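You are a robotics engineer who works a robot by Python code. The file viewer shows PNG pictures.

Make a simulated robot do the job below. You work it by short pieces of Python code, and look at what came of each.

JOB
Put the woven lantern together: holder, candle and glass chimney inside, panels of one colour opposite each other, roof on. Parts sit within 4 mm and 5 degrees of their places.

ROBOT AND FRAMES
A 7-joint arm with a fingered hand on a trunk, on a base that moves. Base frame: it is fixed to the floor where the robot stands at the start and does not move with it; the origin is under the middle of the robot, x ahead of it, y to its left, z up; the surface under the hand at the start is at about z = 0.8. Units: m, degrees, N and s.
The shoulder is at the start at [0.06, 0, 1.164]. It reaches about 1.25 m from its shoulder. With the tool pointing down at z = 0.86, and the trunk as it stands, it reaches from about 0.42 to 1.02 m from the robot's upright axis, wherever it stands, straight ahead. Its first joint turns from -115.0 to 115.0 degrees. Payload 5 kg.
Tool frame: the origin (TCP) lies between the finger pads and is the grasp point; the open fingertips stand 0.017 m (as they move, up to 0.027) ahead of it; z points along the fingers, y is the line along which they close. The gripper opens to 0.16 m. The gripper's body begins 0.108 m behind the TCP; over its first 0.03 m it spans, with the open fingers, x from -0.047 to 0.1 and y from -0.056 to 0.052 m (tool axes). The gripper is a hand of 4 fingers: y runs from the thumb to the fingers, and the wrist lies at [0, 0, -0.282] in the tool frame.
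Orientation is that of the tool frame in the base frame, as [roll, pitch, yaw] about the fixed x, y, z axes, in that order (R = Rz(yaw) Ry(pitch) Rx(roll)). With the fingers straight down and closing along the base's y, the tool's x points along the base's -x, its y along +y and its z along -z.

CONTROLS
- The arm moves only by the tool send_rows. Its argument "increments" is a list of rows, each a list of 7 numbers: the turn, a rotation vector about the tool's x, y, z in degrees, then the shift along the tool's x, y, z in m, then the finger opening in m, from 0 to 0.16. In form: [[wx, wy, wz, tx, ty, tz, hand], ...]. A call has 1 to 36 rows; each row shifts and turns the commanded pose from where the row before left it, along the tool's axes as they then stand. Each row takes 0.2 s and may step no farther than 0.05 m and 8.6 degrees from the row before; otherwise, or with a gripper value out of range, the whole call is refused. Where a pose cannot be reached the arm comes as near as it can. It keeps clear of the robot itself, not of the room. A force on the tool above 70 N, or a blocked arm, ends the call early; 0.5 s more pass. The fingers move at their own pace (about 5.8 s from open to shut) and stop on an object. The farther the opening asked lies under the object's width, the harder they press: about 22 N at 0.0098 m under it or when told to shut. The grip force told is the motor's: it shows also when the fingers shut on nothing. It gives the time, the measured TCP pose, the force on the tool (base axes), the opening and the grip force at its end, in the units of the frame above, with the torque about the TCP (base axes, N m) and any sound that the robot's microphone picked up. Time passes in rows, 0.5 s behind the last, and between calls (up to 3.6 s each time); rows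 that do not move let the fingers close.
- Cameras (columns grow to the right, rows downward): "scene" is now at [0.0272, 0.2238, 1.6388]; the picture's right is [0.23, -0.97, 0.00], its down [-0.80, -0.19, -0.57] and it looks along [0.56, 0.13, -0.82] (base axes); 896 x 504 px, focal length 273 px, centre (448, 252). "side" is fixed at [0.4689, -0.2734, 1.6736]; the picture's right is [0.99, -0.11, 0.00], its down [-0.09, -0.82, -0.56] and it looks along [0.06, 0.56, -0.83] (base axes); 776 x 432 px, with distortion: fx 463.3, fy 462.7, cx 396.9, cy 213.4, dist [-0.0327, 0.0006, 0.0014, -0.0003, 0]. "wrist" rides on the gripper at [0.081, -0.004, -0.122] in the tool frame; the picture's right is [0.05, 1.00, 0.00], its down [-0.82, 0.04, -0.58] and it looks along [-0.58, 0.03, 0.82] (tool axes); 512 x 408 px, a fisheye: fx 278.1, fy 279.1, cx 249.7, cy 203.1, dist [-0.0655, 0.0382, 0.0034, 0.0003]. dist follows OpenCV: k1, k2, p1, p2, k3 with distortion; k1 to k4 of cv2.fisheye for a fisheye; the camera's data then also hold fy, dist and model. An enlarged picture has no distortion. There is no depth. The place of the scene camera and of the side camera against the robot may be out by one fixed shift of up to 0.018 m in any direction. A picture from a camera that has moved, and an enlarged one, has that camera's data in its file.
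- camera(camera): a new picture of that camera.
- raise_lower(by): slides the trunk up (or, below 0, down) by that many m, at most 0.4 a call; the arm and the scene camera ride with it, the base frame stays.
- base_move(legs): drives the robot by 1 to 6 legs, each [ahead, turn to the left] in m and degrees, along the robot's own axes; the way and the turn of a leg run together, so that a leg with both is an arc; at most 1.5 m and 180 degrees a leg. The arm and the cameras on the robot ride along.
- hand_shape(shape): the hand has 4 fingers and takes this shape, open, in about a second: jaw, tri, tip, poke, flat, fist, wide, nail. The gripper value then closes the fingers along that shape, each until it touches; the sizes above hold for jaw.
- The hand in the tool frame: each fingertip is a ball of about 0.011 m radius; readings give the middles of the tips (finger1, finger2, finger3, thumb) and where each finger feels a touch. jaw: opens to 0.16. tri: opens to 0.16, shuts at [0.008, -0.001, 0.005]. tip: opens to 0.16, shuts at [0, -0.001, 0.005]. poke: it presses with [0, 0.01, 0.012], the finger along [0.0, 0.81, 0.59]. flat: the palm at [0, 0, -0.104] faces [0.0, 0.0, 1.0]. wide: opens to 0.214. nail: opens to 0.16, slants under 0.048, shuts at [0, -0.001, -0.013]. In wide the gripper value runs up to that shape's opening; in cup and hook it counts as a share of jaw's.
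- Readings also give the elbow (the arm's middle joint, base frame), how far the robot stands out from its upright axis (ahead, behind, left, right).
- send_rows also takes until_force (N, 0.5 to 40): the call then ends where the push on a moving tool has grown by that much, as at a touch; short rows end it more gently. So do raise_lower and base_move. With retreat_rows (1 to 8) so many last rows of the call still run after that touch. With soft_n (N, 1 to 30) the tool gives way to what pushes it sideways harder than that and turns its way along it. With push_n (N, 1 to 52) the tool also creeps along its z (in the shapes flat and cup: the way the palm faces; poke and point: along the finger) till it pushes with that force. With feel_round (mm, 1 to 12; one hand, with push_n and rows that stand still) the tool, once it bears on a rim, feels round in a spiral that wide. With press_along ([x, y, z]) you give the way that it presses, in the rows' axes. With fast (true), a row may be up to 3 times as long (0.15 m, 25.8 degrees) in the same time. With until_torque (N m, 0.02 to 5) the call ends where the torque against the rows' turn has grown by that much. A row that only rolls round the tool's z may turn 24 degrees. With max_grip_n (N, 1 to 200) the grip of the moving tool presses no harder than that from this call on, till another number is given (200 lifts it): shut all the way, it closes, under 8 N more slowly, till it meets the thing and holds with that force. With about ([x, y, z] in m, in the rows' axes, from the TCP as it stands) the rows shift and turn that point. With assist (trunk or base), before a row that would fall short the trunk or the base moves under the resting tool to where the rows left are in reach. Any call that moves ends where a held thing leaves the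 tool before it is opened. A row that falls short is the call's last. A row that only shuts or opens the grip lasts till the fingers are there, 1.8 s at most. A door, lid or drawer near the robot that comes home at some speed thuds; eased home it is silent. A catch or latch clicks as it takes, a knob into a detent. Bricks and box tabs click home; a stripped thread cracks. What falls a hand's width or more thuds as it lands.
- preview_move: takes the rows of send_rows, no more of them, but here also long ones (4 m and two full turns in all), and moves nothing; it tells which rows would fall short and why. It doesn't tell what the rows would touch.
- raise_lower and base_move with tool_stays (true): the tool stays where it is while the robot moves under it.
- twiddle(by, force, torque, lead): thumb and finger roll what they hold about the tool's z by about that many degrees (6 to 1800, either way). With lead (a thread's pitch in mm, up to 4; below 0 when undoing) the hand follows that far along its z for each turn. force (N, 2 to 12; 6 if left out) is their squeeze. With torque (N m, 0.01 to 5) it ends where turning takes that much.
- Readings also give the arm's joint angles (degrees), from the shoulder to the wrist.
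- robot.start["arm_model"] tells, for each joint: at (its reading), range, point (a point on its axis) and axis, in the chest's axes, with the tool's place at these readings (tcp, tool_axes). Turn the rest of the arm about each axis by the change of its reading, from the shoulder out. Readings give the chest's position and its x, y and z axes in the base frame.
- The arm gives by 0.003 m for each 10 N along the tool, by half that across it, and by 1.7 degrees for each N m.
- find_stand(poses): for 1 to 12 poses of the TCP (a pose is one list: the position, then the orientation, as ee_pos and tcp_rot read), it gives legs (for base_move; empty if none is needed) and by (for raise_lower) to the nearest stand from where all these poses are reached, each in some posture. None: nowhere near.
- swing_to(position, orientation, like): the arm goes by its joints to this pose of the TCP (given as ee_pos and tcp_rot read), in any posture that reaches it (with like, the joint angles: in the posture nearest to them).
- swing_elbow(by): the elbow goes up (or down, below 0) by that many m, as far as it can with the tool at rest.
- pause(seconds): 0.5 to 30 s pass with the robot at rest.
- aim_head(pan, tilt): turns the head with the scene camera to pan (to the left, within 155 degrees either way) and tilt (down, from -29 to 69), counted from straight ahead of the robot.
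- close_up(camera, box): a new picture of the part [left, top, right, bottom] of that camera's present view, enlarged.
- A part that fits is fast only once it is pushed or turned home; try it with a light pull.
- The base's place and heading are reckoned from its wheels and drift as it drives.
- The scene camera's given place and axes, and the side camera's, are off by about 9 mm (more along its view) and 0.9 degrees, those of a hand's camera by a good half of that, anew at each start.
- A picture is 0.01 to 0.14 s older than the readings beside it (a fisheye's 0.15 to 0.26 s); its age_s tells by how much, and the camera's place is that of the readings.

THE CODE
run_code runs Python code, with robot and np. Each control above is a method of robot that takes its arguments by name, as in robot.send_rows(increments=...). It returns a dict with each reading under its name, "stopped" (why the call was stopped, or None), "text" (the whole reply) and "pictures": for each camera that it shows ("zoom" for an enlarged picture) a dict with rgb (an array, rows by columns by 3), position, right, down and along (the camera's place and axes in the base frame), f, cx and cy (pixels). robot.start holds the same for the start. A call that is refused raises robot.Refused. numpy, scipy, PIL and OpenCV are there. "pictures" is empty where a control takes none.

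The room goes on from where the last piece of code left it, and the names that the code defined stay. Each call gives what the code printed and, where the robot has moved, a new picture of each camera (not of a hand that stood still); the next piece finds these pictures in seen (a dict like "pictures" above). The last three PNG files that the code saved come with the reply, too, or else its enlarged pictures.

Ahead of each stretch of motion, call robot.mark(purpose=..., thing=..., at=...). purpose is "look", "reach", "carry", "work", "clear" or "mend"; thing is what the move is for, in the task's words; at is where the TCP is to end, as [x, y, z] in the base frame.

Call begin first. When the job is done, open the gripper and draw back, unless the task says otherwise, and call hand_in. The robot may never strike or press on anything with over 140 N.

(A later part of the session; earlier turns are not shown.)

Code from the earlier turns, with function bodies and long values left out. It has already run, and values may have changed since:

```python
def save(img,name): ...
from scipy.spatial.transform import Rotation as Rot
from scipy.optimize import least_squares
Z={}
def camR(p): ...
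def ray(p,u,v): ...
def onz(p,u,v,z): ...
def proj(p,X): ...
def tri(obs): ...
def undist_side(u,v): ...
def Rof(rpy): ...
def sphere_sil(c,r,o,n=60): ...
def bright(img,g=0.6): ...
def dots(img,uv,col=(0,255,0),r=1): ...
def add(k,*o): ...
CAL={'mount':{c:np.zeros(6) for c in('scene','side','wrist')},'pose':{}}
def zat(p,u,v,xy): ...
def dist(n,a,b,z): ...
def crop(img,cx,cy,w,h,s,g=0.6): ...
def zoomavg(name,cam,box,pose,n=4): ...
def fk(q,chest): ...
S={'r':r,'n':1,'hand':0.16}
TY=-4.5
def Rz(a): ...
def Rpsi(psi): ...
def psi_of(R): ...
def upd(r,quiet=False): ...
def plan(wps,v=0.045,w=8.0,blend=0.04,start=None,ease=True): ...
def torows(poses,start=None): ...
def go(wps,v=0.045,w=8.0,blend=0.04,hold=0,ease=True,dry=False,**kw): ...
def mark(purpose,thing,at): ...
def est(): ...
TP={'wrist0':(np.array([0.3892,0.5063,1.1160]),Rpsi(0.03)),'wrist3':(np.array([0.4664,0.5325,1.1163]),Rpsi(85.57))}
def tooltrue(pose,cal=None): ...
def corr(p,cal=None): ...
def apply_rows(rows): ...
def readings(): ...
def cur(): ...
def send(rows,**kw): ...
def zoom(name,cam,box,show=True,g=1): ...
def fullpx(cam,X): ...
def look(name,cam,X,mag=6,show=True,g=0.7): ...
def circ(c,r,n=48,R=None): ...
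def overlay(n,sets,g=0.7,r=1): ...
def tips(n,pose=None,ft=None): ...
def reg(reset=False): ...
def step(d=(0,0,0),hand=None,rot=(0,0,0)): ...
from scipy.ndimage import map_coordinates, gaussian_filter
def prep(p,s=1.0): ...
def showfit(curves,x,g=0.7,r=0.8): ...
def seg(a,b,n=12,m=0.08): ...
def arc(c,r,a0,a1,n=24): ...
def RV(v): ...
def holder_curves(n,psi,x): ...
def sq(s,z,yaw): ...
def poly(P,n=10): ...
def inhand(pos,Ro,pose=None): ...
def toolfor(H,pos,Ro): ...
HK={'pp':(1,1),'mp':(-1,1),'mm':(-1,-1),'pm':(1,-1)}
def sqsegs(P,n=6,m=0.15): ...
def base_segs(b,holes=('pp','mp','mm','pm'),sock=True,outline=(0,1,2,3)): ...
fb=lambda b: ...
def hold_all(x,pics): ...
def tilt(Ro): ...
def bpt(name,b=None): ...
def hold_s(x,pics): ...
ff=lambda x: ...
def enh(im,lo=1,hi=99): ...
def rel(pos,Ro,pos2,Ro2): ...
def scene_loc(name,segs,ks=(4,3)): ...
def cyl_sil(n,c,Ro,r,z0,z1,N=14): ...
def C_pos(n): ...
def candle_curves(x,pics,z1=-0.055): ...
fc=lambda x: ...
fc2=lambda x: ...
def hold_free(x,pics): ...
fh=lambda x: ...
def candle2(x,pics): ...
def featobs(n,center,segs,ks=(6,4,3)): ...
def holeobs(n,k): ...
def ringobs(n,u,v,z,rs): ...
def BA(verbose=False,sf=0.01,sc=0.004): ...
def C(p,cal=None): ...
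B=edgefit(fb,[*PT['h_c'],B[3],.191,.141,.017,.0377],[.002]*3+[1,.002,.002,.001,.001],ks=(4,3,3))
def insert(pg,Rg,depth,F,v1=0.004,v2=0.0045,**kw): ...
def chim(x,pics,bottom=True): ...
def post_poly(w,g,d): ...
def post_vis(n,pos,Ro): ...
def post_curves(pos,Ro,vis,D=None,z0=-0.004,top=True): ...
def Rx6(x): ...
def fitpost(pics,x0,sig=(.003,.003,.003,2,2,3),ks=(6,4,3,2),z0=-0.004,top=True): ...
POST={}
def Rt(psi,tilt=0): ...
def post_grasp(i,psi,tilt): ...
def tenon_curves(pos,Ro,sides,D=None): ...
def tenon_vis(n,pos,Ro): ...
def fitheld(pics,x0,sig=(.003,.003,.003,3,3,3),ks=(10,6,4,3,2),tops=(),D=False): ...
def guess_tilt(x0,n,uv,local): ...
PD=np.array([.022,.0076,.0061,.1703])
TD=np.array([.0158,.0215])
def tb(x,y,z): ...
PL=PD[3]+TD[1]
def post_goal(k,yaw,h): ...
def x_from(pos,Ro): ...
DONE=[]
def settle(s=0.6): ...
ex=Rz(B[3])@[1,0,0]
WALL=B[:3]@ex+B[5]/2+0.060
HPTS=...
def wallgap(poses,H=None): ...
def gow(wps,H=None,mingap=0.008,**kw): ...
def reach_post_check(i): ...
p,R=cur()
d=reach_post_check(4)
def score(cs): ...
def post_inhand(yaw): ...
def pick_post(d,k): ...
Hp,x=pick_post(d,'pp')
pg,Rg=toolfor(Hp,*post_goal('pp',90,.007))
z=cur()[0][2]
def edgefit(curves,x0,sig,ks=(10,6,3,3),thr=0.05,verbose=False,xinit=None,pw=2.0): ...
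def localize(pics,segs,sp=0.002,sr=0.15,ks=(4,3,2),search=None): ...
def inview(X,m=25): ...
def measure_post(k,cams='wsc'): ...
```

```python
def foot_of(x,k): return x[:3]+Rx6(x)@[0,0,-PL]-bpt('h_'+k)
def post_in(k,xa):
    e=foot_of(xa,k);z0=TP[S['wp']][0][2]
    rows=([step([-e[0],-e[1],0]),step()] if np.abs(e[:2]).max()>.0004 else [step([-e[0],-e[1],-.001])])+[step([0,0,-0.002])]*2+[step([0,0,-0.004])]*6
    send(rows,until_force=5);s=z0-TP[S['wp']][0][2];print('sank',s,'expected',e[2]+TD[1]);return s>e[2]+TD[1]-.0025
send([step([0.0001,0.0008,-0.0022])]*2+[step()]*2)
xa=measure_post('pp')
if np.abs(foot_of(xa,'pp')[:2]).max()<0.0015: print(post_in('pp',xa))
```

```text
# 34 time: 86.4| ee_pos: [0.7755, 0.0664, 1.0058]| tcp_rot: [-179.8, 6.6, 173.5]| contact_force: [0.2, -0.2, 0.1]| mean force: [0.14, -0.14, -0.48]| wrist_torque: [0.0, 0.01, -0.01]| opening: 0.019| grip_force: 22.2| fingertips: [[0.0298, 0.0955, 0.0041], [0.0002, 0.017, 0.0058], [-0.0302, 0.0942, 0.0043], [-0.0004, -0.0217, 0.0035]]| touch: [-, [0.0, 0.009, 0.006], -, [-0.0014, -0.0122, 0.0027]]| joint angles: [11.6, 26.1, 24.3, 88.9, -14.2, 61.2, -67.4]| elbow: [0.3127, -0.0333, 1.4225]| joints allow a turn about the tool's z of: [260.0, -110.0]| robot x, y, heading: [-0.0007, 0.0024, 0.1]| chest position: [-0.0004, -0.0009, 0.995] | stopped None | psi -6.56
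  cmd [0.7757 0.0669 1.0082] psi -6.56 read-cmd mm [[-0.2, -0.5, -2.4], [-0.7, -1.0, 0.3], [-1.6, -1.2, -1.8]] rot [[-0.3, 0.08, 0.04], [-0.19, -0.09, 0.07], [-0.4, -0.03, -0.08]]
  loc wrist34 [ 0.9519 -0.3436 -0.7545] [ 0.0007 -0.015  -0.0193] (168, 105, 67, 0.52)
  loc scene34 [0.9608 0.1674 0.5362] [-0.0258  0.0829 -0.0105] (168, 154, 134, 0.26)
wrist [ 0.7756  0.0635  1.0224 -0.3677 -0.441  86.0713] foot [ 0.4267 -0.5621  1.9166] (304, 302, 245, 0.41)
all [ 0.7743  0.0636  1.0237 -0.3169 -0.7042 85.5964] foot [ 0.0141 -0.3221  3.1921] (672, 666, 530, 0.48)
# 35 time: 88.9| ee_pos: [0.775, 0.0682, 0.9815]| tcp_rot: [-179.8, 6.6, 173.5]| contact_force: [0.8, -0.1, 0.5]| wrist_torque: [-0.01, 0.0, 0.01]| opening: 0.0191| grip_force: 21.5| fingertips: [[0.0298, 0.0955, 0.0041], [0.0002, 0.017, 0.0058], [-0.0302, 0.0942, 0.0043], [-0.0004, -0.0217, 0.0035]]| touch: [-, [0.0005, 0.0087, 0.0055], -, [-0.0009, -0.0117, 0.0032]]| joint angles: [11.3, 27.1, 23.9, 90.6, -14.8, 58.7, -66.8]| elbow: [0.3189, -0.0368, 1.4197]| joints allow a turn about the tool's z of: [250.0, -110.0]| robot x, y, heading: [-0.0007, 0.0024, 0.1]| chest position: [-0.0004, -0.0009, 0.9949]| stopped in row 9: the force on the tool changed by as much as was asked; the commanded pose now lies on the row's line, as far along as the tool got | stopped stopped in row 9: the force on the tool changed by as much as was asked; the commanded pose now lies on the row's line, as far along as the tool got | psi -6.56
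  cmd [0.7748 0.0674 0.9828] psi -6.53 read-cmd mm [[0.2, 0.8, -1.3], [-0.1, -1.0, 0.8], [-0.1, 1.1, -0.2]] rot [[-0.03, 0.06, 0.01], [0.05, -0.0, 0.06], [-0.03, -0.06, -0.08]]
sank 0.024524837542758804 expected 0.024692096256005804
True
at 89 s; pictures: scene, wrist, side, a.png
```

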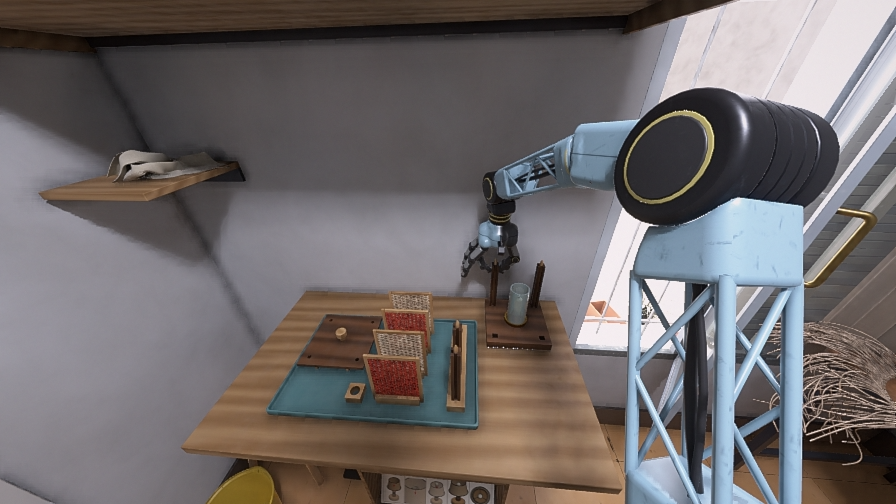

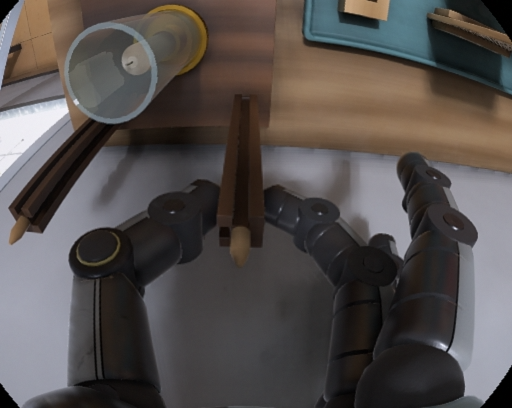

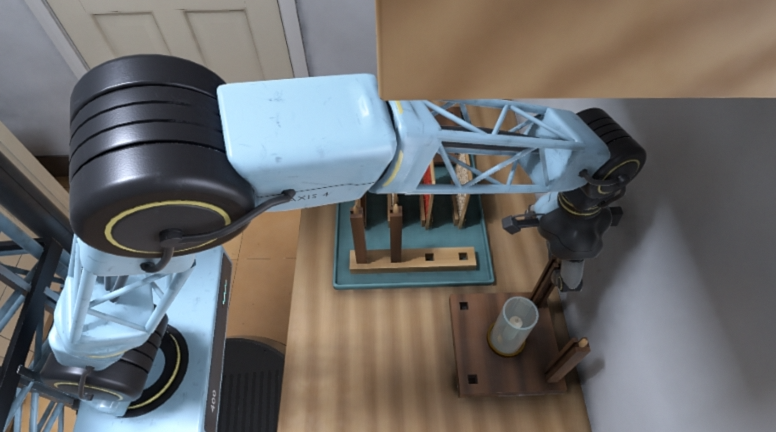

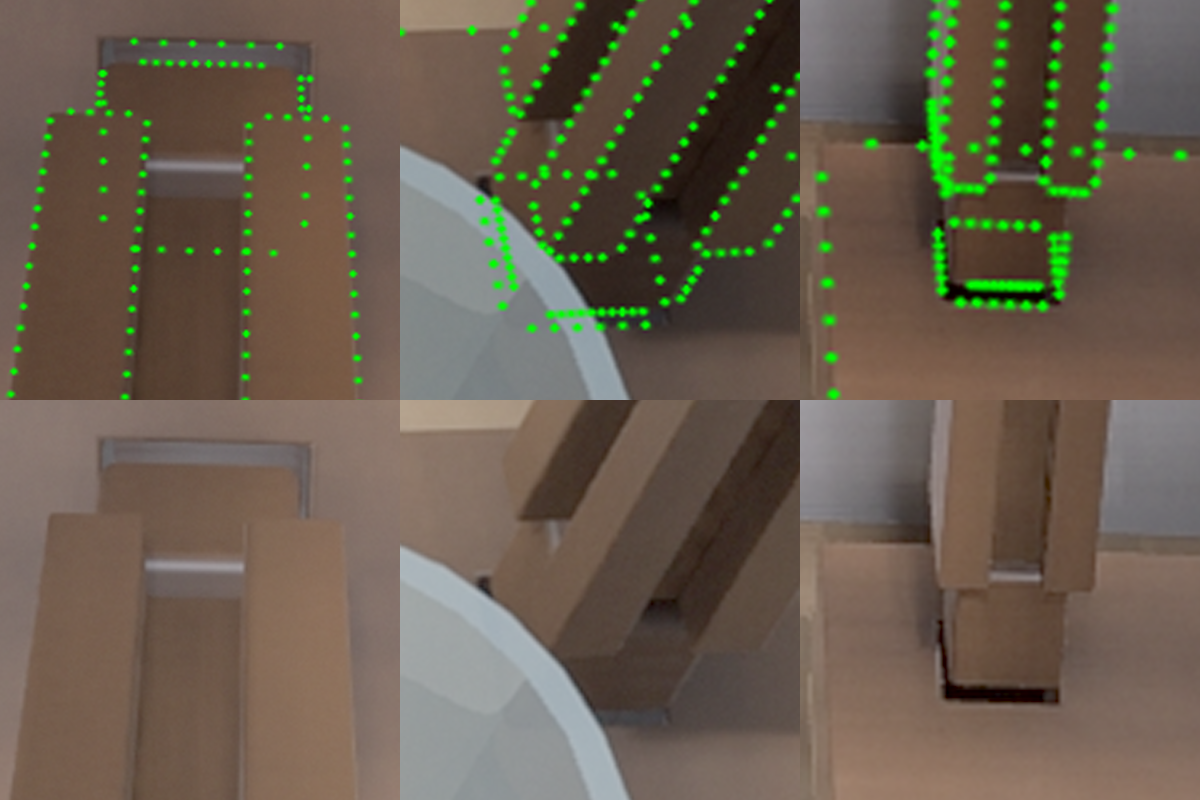

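```python
DONE.append('pp')
t,R=tooltrue(S['wp'])
p=look('c35_h','scene',t+R@[0,0,-.08],6,show=False)
grid=[np.vstack([seg([0,y,0.02],[0,y,-.2],45,0) for y in(-.08,-.06,.06,.08)])@R.T+t,np.vstack([seg([0,-.1,z],[0,.1,z],21,0) for z in(0,-.05,-.1,-.15)])@R.T+t]
save(crop(overlay('c35_h',grid,r=.7),448,252,500,500,2,1),'a.png')
```

```text
at 89 s; pictures: a.png
```

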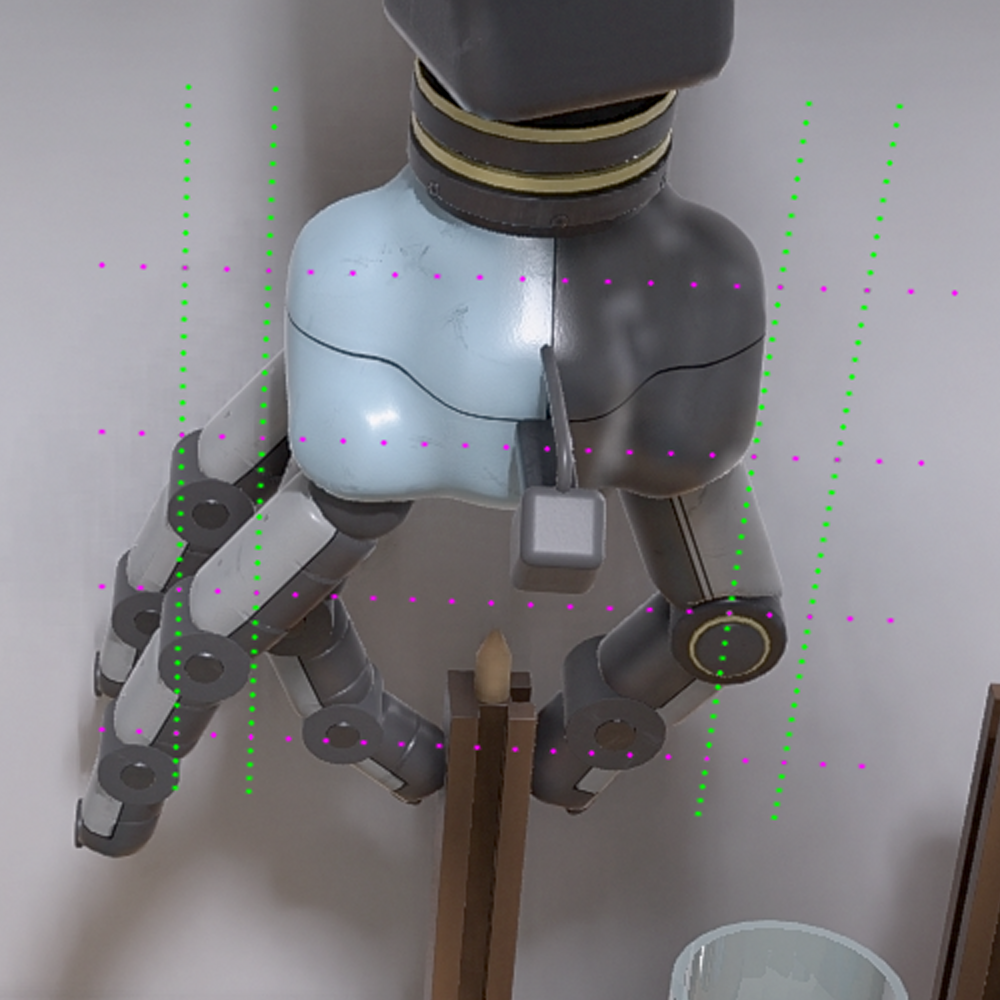

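```python
p,R=cur()
mark('clear','post',p+[0,0,.07])
send([step(hand=0.04)])
pg,Rg=post_grasp(2,0,6)
mark('reach','post',pg)
gow([(p+[-.004,0,0.08],),(pg+[0,0,.075],Rg,0.042),(pg,)],blend=0.03,v=0.04,hold=1)
d=reach_post_check(2)
```

```text
# 36 time: 90.6| ee_pos: [0.775, 0.0682, 0.9812]| tcp_rot: [-179.8, 6.6, 173.5]| contact_force: [-0.8, -0.3, 0.1]| mean force: [0.08, -0.19, 0.39]| wrist_torque: [-0.02, -0.02, -0.04]| opening: 0.0398| grip_force: 0.2| fingertips: [[0.0296, 0.1238, -0.0144], [-0.0001, 0.031, 0.0065], [-0.0298, 0.1225, -0.0123], [0.0006, -0.0331, 0.0038]]| joint angles: [11.3, 27.1, 23.9, 90.6, -14.8, 58.6, -66.8]| elbow: [0.3189, -0.0368, 1.4197]| joints allow a turn about the tool's z of: [250.0, -110.0]| robot x, y, heading: [-0.0007, 0.0024, 0.1]| chest position: [-0.0004, -0.0009, 0.995] | stopped None | psi -6.53
  cmd [0.7748 0.0674 0.9828] psi -6.53 read-cmd mm [[0.2, 0.8, -1.6], [0.4, -0.8, 0.9], [-0.1, 1.1, -0.7]] rot [[-0.03, 0.06, 0.01], [0.07, -0.1, 0.06], [-0.03, -0.04, -0.08]]
wall gap 0.017368436652584918
# 37 time: 93.7| ee_pos: [0.5166, 0.1936, 0.9884]| tcp_rot: [179.9, 6.0, 175.4]| contact_force: [-0.4, 0.8, 0.1]| wrist_torque: [0.0, 0.04, -0.03]| opening: 0.0412| grip_force: 0.0| fingertips: [[0.0304, 0.1244, -0.0152], [-0.0004, 0.0315, 0.006], [-0.0301, 0.1231, -0.0133], [0.0006, -0.0331, 0.0038]]| joint angles: [5.6, 2.9, 30.9, 121.6, -5.6, 50.8, -56.8]| elbow: [0.1265, 0.0185, 1.4918]| joints allow a turn about the tool's z of: [230.0, -110.0]| robot x, y, heading: [-0.0007, 0.0024, 0.1]| chest position: [-0.0006, -0.0009, 0.995] | stopped None | psi -4.63
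  cmd [0.5151 0.1929 0.9883] psi -4.63 read-cmd mm [[1.5, 0.7, 0.1], [2.1, -1.4, 0.8], [1.4, -0.1, -0.5]] rot [[0.1, -0.01, 0.05], [0.15, 0.03, -0.02], [0.03, -0.03, 0.15]]
[ 0.5161  0.1926  1.0009  0.0989 -0.053  -4.4941] in tool [0.0014 0.0002 0.0056]
at 94 s; pictures: scene, wrist, side, a.png
```

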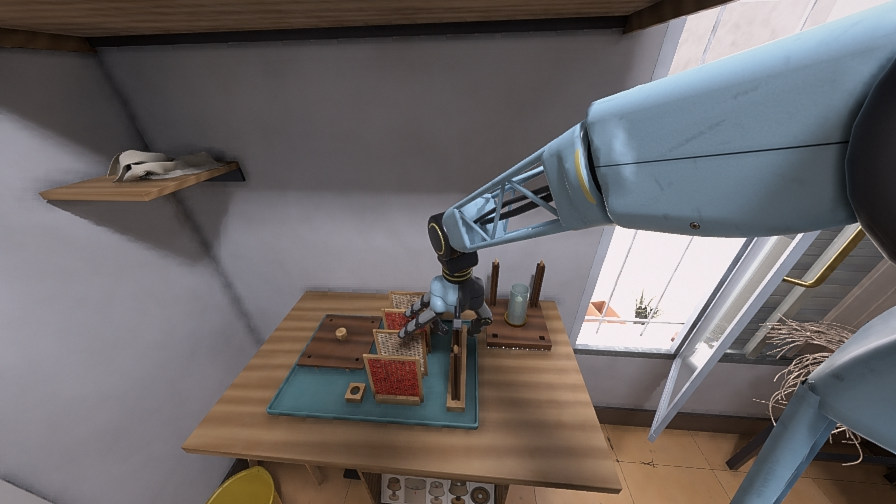

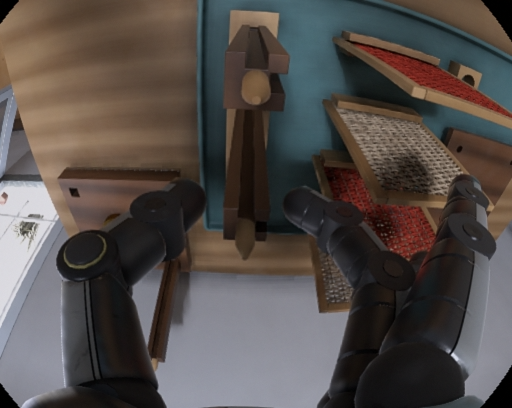

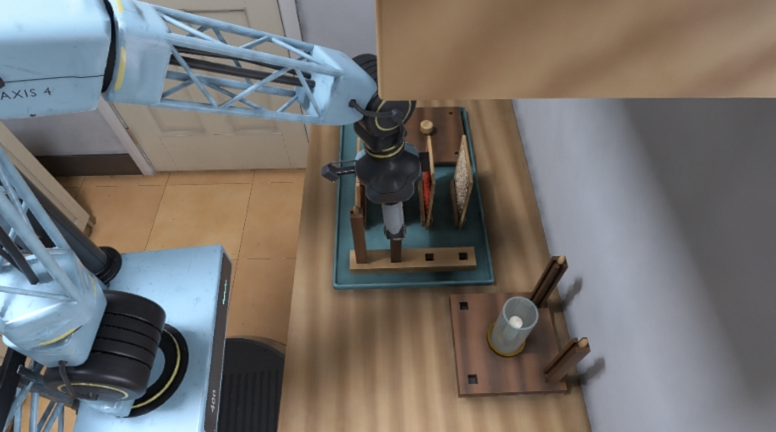

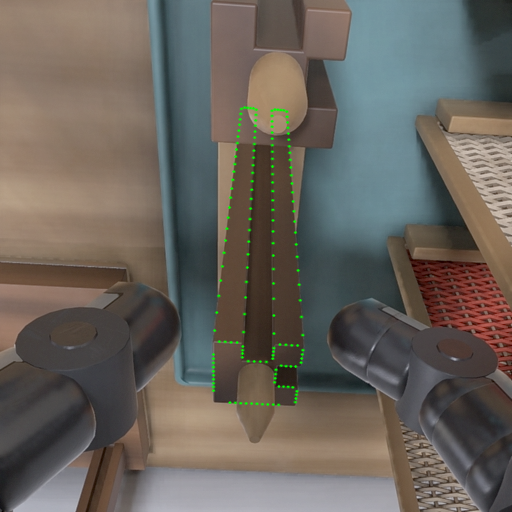

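```python
Hp,x=pick_post(d,'mm')
assert np.abs(x[3:5]).max()<4
pg,Rg=toolfor(Hp,*post_goal('mm',-90,.007));z=cur()[0][2]
gow([(tb(-.12,-.03,z),Rg),([*pg[:2],z-.008],),(pg,)],blend=0.03,v=0.035,w=7.5,hold=2)
xa=measure_post('mm')
```

```text
# 38 time: 95.6| ee_pos: [0.5165, 0.1928, 0.9859]| tcp_rot: [179.8, 6.0, 175.4]| contact_force: [-0.2, 0.5, 0.3]| wrist_torque: [0.04, 0.03, -0.02]| opening: 0.0182| grip_force: 22.2| fingertips: [[0.0301, 0.1099, -0.0032], [0.0008, 0.0194, 0.0047], [-0.0309, 0.1061, 0.001], [-0.0005, -0.0186, 0.0027]]| touch: [-, [-0.0015, 0.0134, 0.0057], -, [0.0, -0.0089, 0.0037]]| joint angles: [5.6, 2.8, 30.9, 121.8, -5.5, 50.7, -56.9]| elbow: [0.1213, 0.017, 1.4883]| joints allow a turn about the tool's z of: [230.0, -110.0]| robot x, y, heading: [-0.0007, 0.0024, 0.1]| chest position: [-0.0004, -0.0008, 0.995] | stopped None | psi -4.63
  cmd [0.5138 0.1939 0.9882] psi -4.63 read-cmd mm [[2.7, -1.1, -2.3], [2.3, -2.4, 0.3], [1.8, -1.3, -1.6]] rot [[0.2, -0.02, 0.06], [0.17, 0.06, 0.04], [0.08, -0.01, 0.1]]
# 39 time: 97.2| ee_pos: [0.5156, 0.1938, 1.0524]| tcp_rot: [179.8, 6.0, 175.4]| contact_force: [-0.3, -0.3, 0.0]| wrist_torque: [-0.01, 0.0, -0.01]| opening: 0.0183| grip_force: 22.6| fingertips: [[0.0302, 0.0976, 0.0036], [0.0008, 0.0194, 0.0047], [-0.0299, 0.1021, 0.0015], [-0.0005, -0.0186, 0.0027]]| touch: [-, [-0.0019, 0.0132, 0.0049], -, [0.0006, -0.0088, 0.0042]]| joint angles: [5.9, -1.2, 30.2, 116.7, -2.5, 59.0, -60.0]| elbow: [0.0866, 0.0198, 1.4918]| joints allow a turn about the tool's z of: [230.0, -110.0]| robot x, y, heading: [-0.0007, 0.0024, 0.1]| chest position: [-0.0005, -0.0008, 0.995] | stopped None | psi -4.63
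  cmd [0.5138 0.1939 1.0532] psi -4.63 read-cmd mm [[1.8, -0.1, -0.8], [0.4, -0.6, 1.0], [0.4, -0.0, -0.0]] rot [[0.2, -0.02, 0.06], [0.18, -0.03, 0.15], [0.04, -0.13, 0.16]]
inhand 320.957785829482 [ 0.5144  0.1954  1.0679 -1.1216 -0.0539 -7.1511]
wall gap 0.0656994192082615
# 40 time: 101.0| ee_pos: [0.6256, -0.0656, 1.0128]| tcp_rot: [178.9, 5.8, 88.2]| contact_force: [0.6, -0.5, -1.0]| mean force: [-0.29, -0.08, -0.78]| wrist_torque: [-0.03, 0.01, -0.01]| opening: 0.0183| grip_force: 21.2| fingertips: [[0.0302, 0.0976, 0.0036], [0.0008, 0.0194, 0.0047], [-0.0299, 0.1021, 0.0015], [-0.0005, -0.0186, 0.0027]]| touch: [-, [-0.0012, 0.0129, 0.0051], -, [0.0002, -0.0091, 0.0037]]| joint angles: [20.0, 11.4, 18.4, 107.6, -10.8, 60.8, 5.0]| elbow: [0.1953, -0.0356, 1.4737]| joints allow a turn about the tool's z of: [170.0, -60.0]| robot x, y, heading: [-0.0007, 0.0024, 0.1]| chest position: [-0.0005, -0.0009, 0.9947] | stopped None | psi -91.82
  cmd [ 0.6242 -0.0665  1.013 ] psi -91.82 read-cmd mm [[1.4, 0.9, -0.2], [1.3, -1.2, 1.7], [0.4, 0.4, -0.4]] rot [[0.11, 0.16, 0.13], [0.08, 0.09, 0.12], [0.14, 0.21, 0.13]]
  loc wrist40 [ 1.0352 -0.6145 -0.0166] [-0.012  -0.0084  0.0384] (168, 119, 75, 0.51)
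  loc scene40 [0.9836 0.1827 0.5767] [-0.0302  0.0784 -0.01  ] (144, 126, 105, 0.31)
wrist [  0.6278  -0.0681   1.0276   0.4172   0.2188 -94.6193] foot [ 1.3823 -0.3357  7.1039] (372, 351, 266, 0.47)
all [  0.6278  -0.0671   1.0285   0.1954   0.1875 -94.5046] foot [ 1.4675 -0.1504  8.0111] (648, 619, 439, 0.57)
at 101 s; pictures: scene, wrist, side, c.png, a.png
```

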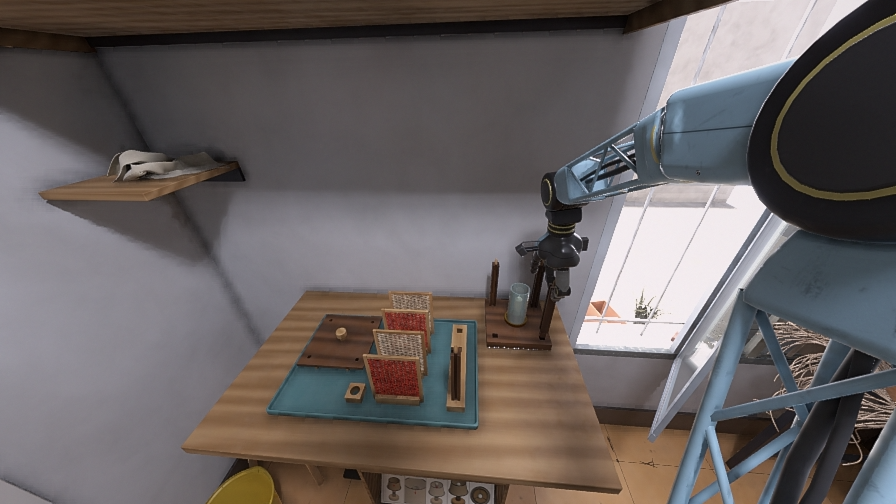

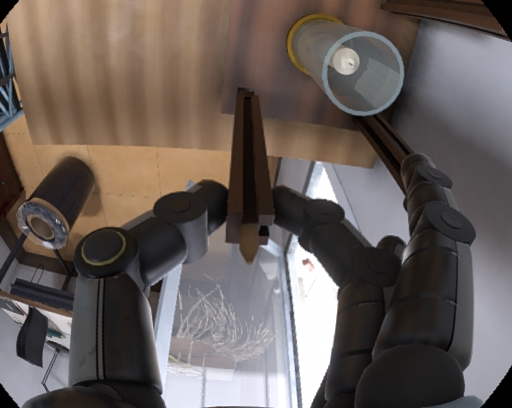

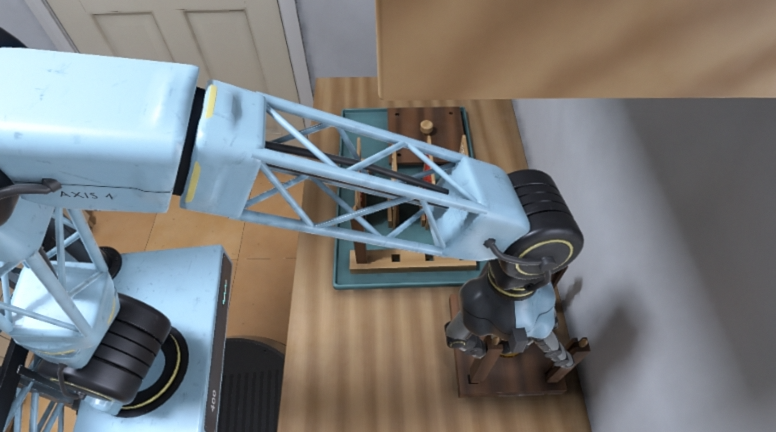

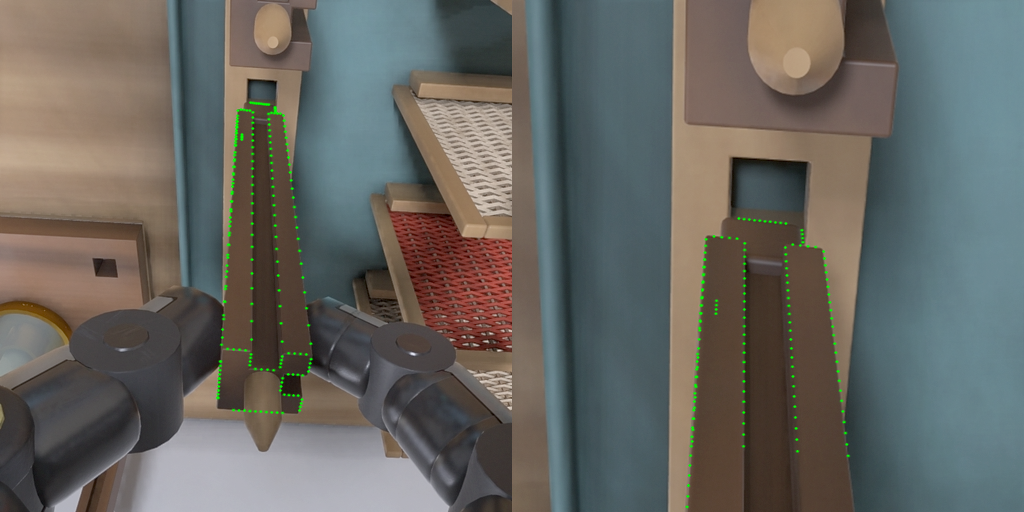

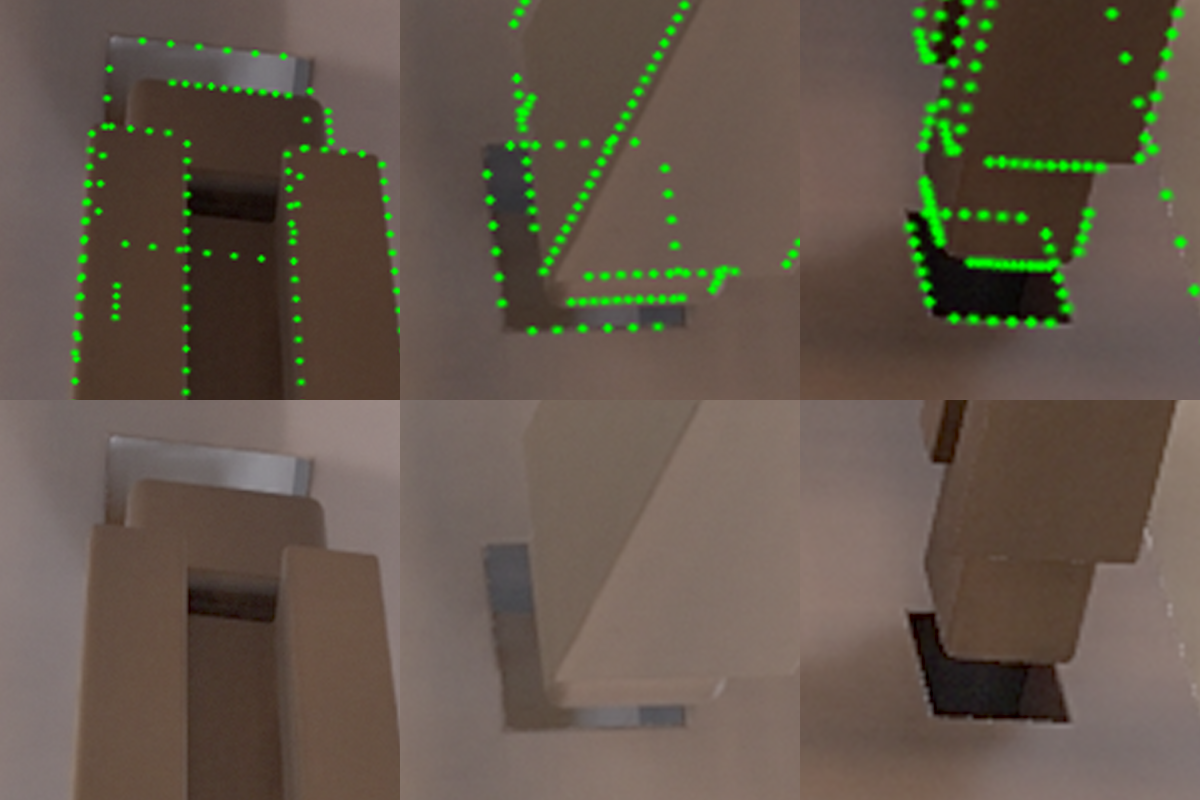

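```python
send([step([-0.00085,0.00015,-0.0023])]*2+[step()]*2)
xa=measure_post('mm')
if np.abs(foot_of(xa,'mm')[:2]).max()<0.0012: print(post_in('mm',xa))
```

```text
# 41 time: 101.9| ee_pos: [0.6245, -0.0651, 1.0078]| tcp_rot: [178.8, 5.8, 88.2]| contact_force: [0.4, 0.4, -1.6]| mean force: [-0.12, -0.17, -1.16]| wrist_torque: [-0.03, 0.02, 0.0]| opening: 0.0183| grip_force: 21.4| fingertips: [[0.0302, 0.0976, 0.0036], [0.0008, 0.0194, 0.0047], [-0.0299, 0.1021, 0.0015], [-0.0005, -0.0186, 0.0027]]| touch: [-, [-0.0015, 0.0131, 0.0052], -, [-0.0006, -0.0097, 0.0041]]| joint angles: [19.9, 11.4, 18.4, 108.3, -10.9, 60.1, 5.2]| elbow: [0.1953, -0.0356, 1.4737]| joints allow a turn about the tool's z of: [170.0, -60.0]| robot x, y, heading: [-0.0007, 0.0024, 0.1]| chest position: [-0.0004, -0.001, 0.9947] | stopped None | psi -91.82
  cmd [ 0.6225 -0.0662  1.0084] psi -91.82 read-cmd mm [[2.0, 1.1, -0.6], [1.1, -0.3, 1.1], [1.3, 0.9, 0.4]] rot [[0.1, 0.07, 0.14], [0.06, 0.08, 0.18], [0.02, 0.18, 0.19]]
  loc wrist41 [ 1.1472 -0.8162 -0.6371] [-0.0164 -0.0078  0.0081] (168, 108, 62, 0.52)
  loc scene41 [0.9741 0.2148 0.6229] [-0.0319  0.0832 -0.006 ] (144, 133, 107, 0.29)
wrist [  0.6264  -0.0674   1.0222   0.3123   0.1331 -94.5393] foot [0.3159 0.0005 1.643 ] (372, 352, 266, 0.48)
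all [  0.6265  -0.0664   1.0232   0.098    0.111  -94.307 ] foot [0.4209 0.2929 2.6656] (648, 626, 482, 0.48)
# 42 time: 104.7| ee_pos: [0.6242, -0.0671, 0.9832]| tcp_rot: [178.8, 5.7, 88.2]| contact_force: [-0.1, 0.3, 2.3]| wrist_torque: [-0.01, 0.01, -0.01]| opening: 0.0188| grip_force: 22.1| fingertips: [[0.0302, 0.0976, 0.0036], [0.0008, 0.0194, 0.0047], [-0.0299, 0.1021, 0.0015], [0.001, -0.0176, 0.0038]]| touch: [-, [-0.0012, 0.0127, 0.0048], -, [-0.0016, -0.009, 0.0031]]| joint angles: [19.6, 12.6, 18.0, 110.0, -11.6, 57.3, 5.9]| elbow: [0.2028, -0.0414, 1.4684]| joints allow a turn about the tool's z of: [170.0, -60.0]| robot x, y, heading: [-0.0007, 0.0024, 0.1]| chest position: [-0.0005, -0.0009, 0.9946]| stopped in row 10: the force on the tool changed by as much as was asked; the commanded pose now lies on the row's line, as far along as the tool got | stopped stopped in row 10: the force on the tool changed by as much as was asked; the commanded pose now lies on the row's line, as far along as the tool got | psi -91.82
  cmd [ 0.6238 -0.0671  0.9846] psi -91.67 read-cmd mm [[0.4, -0.0, -1.4], [-0.6, -1.0, 1.0], [0.8, 2.0, -0.6]] rot [[0.12, -0.02, -0.01], [-0.04, -0.01, 0.0], [-0.07, 0.03, 0.0]]
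sank 0.024364199680033005 expected 0.02416564652561274
True
at 105 s; pictures: scene, wrist, side, a.png
```

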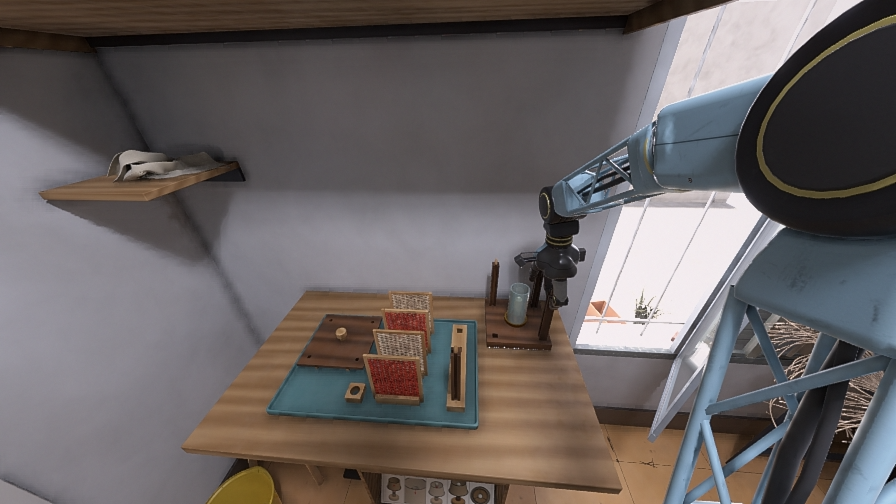

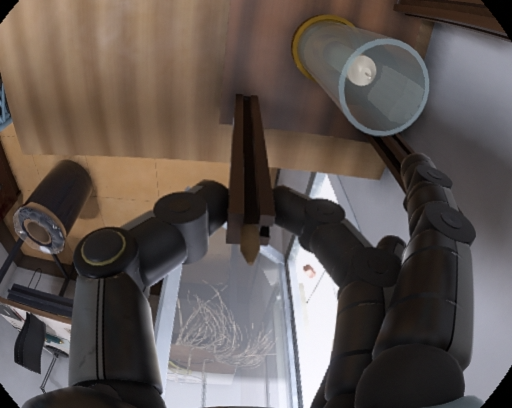

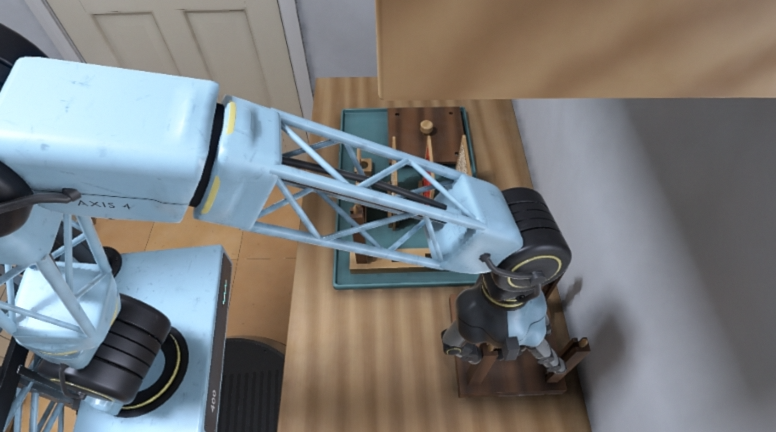

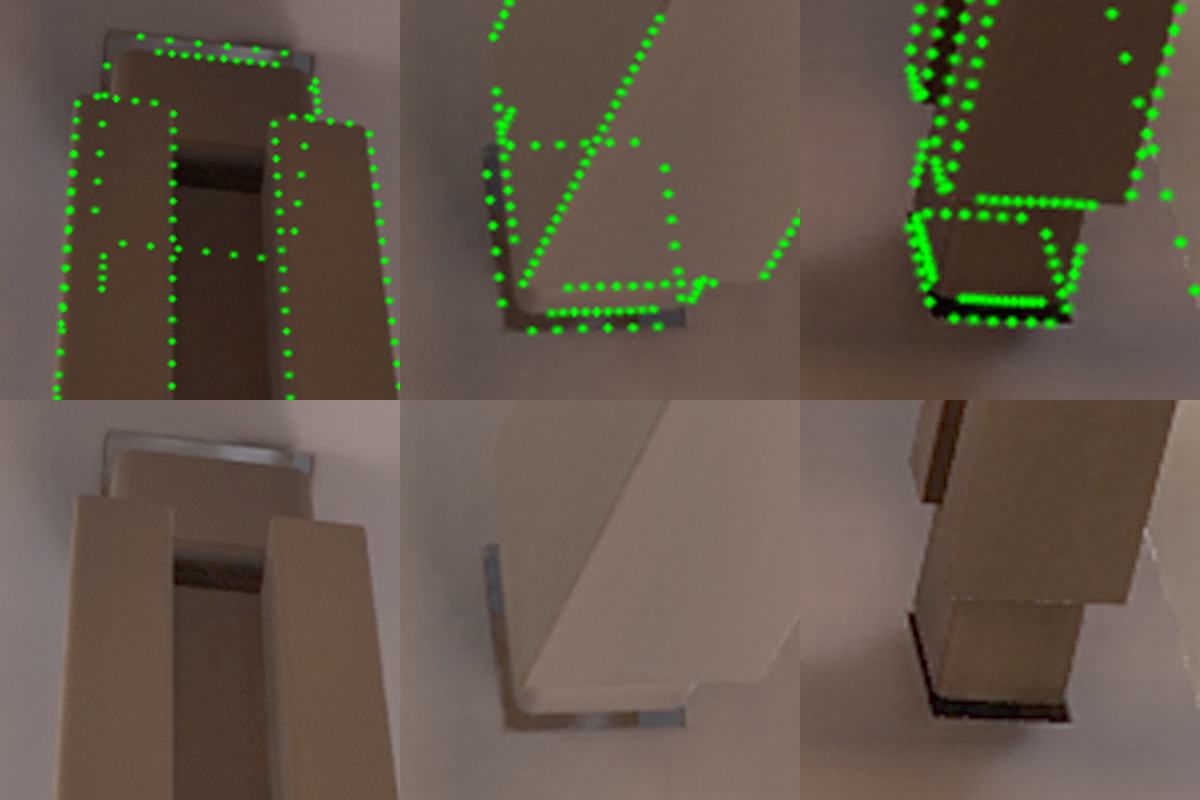

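```python
DONE.append('mm')
p,R=cur()
mark('clear','post',p+[0,0,.07])
send([step(hand=0.04,rot=(0,0,-2.6)),step(hand=0.04)])
pg,Rg=post_grasp(1,-180,6)
mark('reach','post',pg)
gow([(p+[-.002,0,0.085],),(pg+[0,0,.075],Rg,0.042),(pg,)],blend=0.03,v=0.04,hold=1)
d=reach_post_check(1)
```

```text
# 43 time: 105.5| ee_pos: [0.6226, -0.0671, 0.9832]| tcp_rot: [178.8, 5.7, 85.8]| contact_force: [0.7, 0.1, 0.2]| wrist_torque: [-0.04, -0.01, 0.03]| opening: 0.0228| grip_force: 0.0| fingertips: [[0.0302, 0.0976, 0.0036], [-0.001, 0.0225, 0.0054], [-0.03, 0.1009, 0.0033], [-0.0002, -0.0204, 0.0027]]| touch: [-, [-0.0027, 0.013, 0.0058], -, [-0.0003, -0.0095, 0.0039]]| joint angles: [19.3, 12.7, 17.6, 109.8, -11.5, 57.6, 8.2]| elbow: [0.2041, -0.0371, 1.4688]| joints allow a turn about the tool's z of: [170.0, -60.0]| robot x, y, heading: [-0.0007, 0.0024, 0.1]| chest position: [-0.0005, -0.0009, 0.9947] | stopped None | psi -94.27
  cmd [ 0.6238 -0.0671  0.9846] psi -94.27 read-cmd mm [[-1.2, -0.0, -1.4], [-0.5, -1.7, 1.3], [-1.3, 0.4, 0.0]] rot [[0.12, -0.03, 0.19], [-0.0, -0.02, 0.13], [-0.01, 0.12, 0.06]]
wall gap 0.06761681391015206
# 44 time: 110.0| ee_pos: [0.4465, 0.1995, 0.986]| tcp_rot: [179.8, 6.3, -4.1]| contact_force: [0.2, 0.3, 0.4]| wrist_torque: [0.02, -0.02, 0.01]| opening: 0.0437| grip_force: 0.0| fingertips: [[0.0296, 0.1221, -0.0126], [-0.0005, 0.0311, 0.0059], [-0.0298, 0.119, -0.0102], [-0.0007, -0.0339, 0.0041]]| joint angles: [1.1, 1.8, 26.9, 122.9, 2.5, 61.1, 118.7]| elbow: [0.1168, 0.0195, 1.49]| joints allow a turn about the tool's z of: [50.0, -290.0]| robot x, y, heading: [-0.0007, 0.0024, 0.1]| chest position: [-0.0006, -0.0009, 0.9947] | stopped None | psi 175.92
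  cmd [0.4461 0.1982 0.9884] psi 175.92 read-cmd mm [[0.4, 1.3, -2.4], [-0.5, -0.8, -1.4], [0.4, 1.1, -2.3]] rot [[-0.18, 0.31, -0.0], [-0.15, 0.35, -0.1], [-0.1, 0.3, 0.05]]
[ 0.4448  0.1984  0.9996  0.0327  0.0009 -4.1072] in tool [-0.0007  0.0001  0.0051]
at 110 s; pictures: scene, wrist, side, a.png
```

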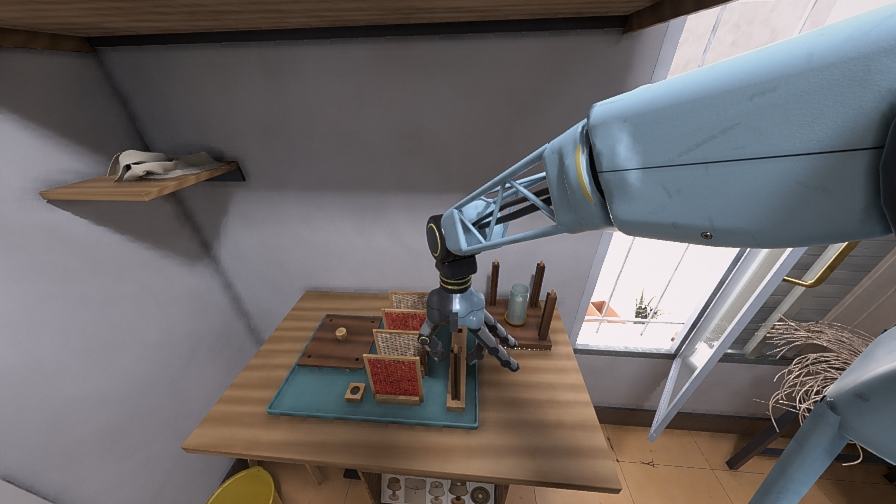

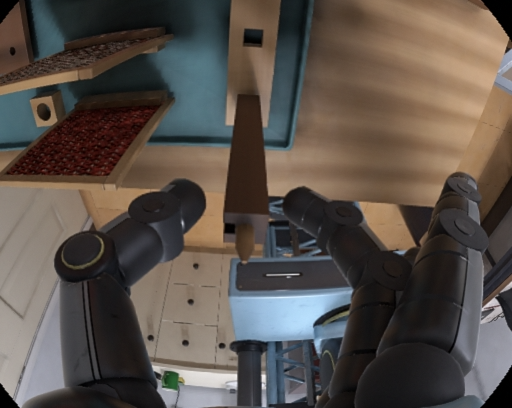

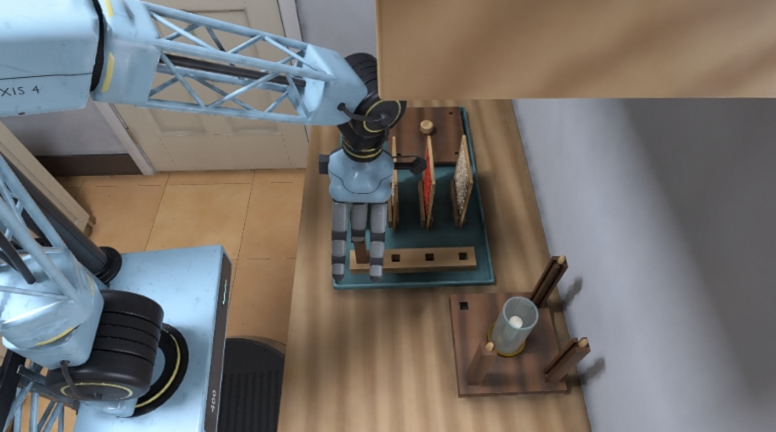

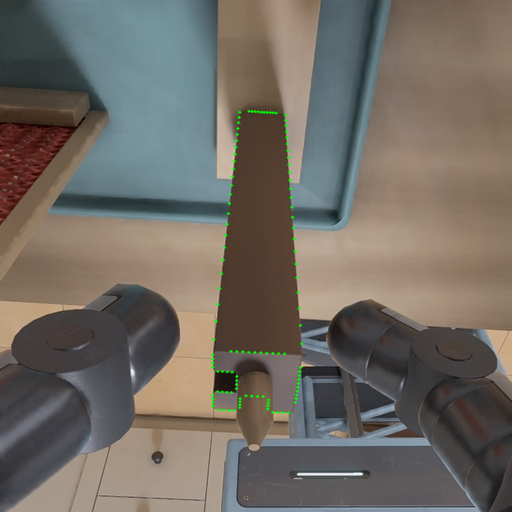

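```python
YAW={'pm':0,'pp':90,'mp':180,'mm':-90};PP={}
def survey(keys):
    n=S['n'];look(f'c{n}_s','scene',B[:3]+[0,0,.08],5.2,show=False);scene_loc(f'c{n}_s',base_segs(B,holes=[q for q in HK if q not in DONE],sock=False));ims=[]
    for k in keys:
        look(f's{n}_{k}','side',bpt('h_'+k)+[0,0,.1],6,show=False)
        x,f=fitpost([f's{n}_{k}',f'c{n}_s'],[*(bpt('h_'+k)+[0,0,PD[3]]),0,0,B[3]+YAW[k]],sig=(.003,.003,.003,1,1,3),ks=(5,3,2));PP[k]=x
        print(k,(x[:3]-bpt('h_'+k)-[0,0,PD[3]])*1000,x[3:]-[0,0,B[3]+YAW[k]],S['fit']);ims.append(showfit(f,x)[0][:,200:580])
    save(np.hstack(ims),'b.png')
survey(DONE)
assert all(abs(PP[k][2]-B[2]-PD[3])<.003 for k in DONE)
Hp,x=pick_post(d,'mp')
assert np.abs(x[3:5]).max()<4
pg,Rg=toolfor(Hp,*post_goal('mp',180,.007));z=cur()[0][2]
gow([(tb(-.205,.13,z),Rt(TY-90,6)),(tb(-.11,.09,z),Rg),([*pg[:2],z-.008],),(pg,)],blend=0.03,v=0.035,w=8,hold=2)
xa=measure_post('mp')
```

```text
loc scene44 [0.9812 0.2099 0.5937] [-0.0446  0.109  -0.0059] (120, 111, 53, 1.19)
pm [-0.5998  0.7027  0.5123] [-0.1505 -0.1234  0.3816] (442, 439, 390, 0.25)
pp [-0.5643  0.6529  0.4017] [-0.0942 -0.1127 -0.0135] (442, 440, 398, 0.26)
mm [-0.0837  0.4822  0.6725] [-0.1973 -0.0117 -1.7496] (350, 349, 311, 0.31)
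# 45 time: 112.0| ee_pos: [0.4462, 0.1978, 0.9864]| tcp_rot: [179.8, 6.2, -4.1]| contact_force: [0.7, 0.2, 0.1]| wrist_torque: [-0.04, -0.02, 0.01]| opening: 0.0175| grip_force: 22.0| fingertips: [[0.0297, 0.1094, -0.0018], [-0.0004, 0.0168, 0.006], [-0.0298, 0.1093, -0.0024], [0.0, -0.0218, 0.0026]]| touch: [-, [0.0005, 0.0104, 0.006], -, [0.0004, -0.0123, 0.0028]]| joint angles: [1.1, 1.7, 26.9, 122.9, 2.4, 61.2, 118.6]| elbow: [0.1099, 0.0192, 1.4919]| joints allow a turn about the tool's z of: [50.0, -290.0]| robot x, y, heading: [-0.0007, 0.0024, 0.1]| chest position: [-0.0004, -0.0009, 0.9947] | stopped None | psi 175.92
  cmd [0.4453 0.1974 0.9885] psi 175.92 read-cmd mm [[0.9, 0.4, -2.1], [0.1, -0.6, -0.7], [-0.5, 1.3, -1.8]] rot [[-0.18, 0.21, -0.0], [-0.26, 0.3, 0.06], [-0.16, 0.23, 0.02]]
# 46 time: 113.7| ee_pos: [0.446, 0.1986, 1.053]| tcp_rot: [179.8, 6.2, -4.2]| contact_force: [0.5, 0.3, -0.8]| wrist_torque: [0.0, 0.0, -0.01]| opening: 0.0175| grip_force: 22.2| fingertips: [[0.0291, 0.103, 0.0005], [-0.0004, 0.0168, 0.006], [-0.0299, 0.1029, 0.0019], [0.0, -0.0218, 0.0026]]| touch: [-, [0.0004, 0.0104, 0.0063], -, [0.0001, -0.0127, 0.0038]]| joint angles: [1.4, -2.2, 26.0, 117.6, 4.0, 69.9, 117.1]| elbow: [0.0795, 0.0158, 1.4944]| joints allow a turn about the tool's z of: [50.0, -290.0]| robot x, y, heading: [-0.0007, 0.0024, 0.1]| chest position: [-0.0004, -0.0009, 0.9947] | stopped None | psi 175.92
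  cmd [0.4453 0.1974 1.0535] psi 175.92 read-cmd mm [[0.7, 1.2, -0.5], [0.3, -0.7, 1.2], [-0.2, 2.0, -1.2]] rot [[-0.18, 0.21, -0.1], [-0.15, 0.16, -0.04], [-0.02, 0.25, -0.14]]
inhand 162.4285564274577 [ 0.4425  0.1997  1.067   0.739  -1.6776 -5.1536]
wall gap 0.16435312988245832
# 47 time: 119.5| ee_pos: [0.6339, 0.0761, 1.0132]| tcp_rot: [178.9, 7.6, 176.0]| contact_force: [0.0, 0.8, -0.5]| mean force: [0.59, -0.1, -0.68]| wrist_torque: [0.0, 0.04, 0.04]| opening: 0.0174| grip_force: 22.1| fingertips: [[0.0295, 0.1029, 0.0023], [-0.0004, 0.0168, 0.006], [-0.0299, 0.1029, 0.0019], [0.0, -0.0218, 0.0026]]| touch: [-, [-0.0004, 0.0099, 0.0058], -, [0.0003, -0.0118, 0.0035]]| joint angles: [12.7, 9.4, 22.8, 110.5, -5.4, 53.2, -73.7]| elbow: [0.1834, -0.0116, 1.4803]| joints allow a turn about the tool's z of: [250.0, -100.0]| robot x, y, heading: [-0.0007, 0.0024, 0.1]| chest position: [-0.0003, -0.0008, 0.9911] | stopped None | psi -3.45
  cmd [0.6339 0.0757 1.0141] psi -3.45 read-cmd mm [[0.0, 0.4, -0.9], [0.4, -0.2, -2.6], [0.2, 0.6, -0.7]] rot [[0.11, 0.21, -0.4], [0.14, 0.13, -0.24], [0.03, 0.09, -0.3]]
  loc wrist47 [1.0601 0.485  0.947 ] [-0.0215 -0.0345  0.0282] (192, 136, 103, 0.26)
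  loc scene47 [0.9923 0.2648 0.6344] [-0.0377  0.0954  0.0124] (120, 103, 85, 0.33)
wrist [  0.6386   0.0747   1.0264  -0.4987   0.4596 174.0978] foot [ 0.4946 -0.771   5.9178] (212, 205, 127, 0.72)
all [  0.6411   0.0742   1.0239  -0.0678   0.9375 175.0289] foot [1.3706 0.2352 3.3515] (478, 442, 232, 0.94)
at 120 s; pictures: scene, wrist, side, b.png, c.png, a.png
```

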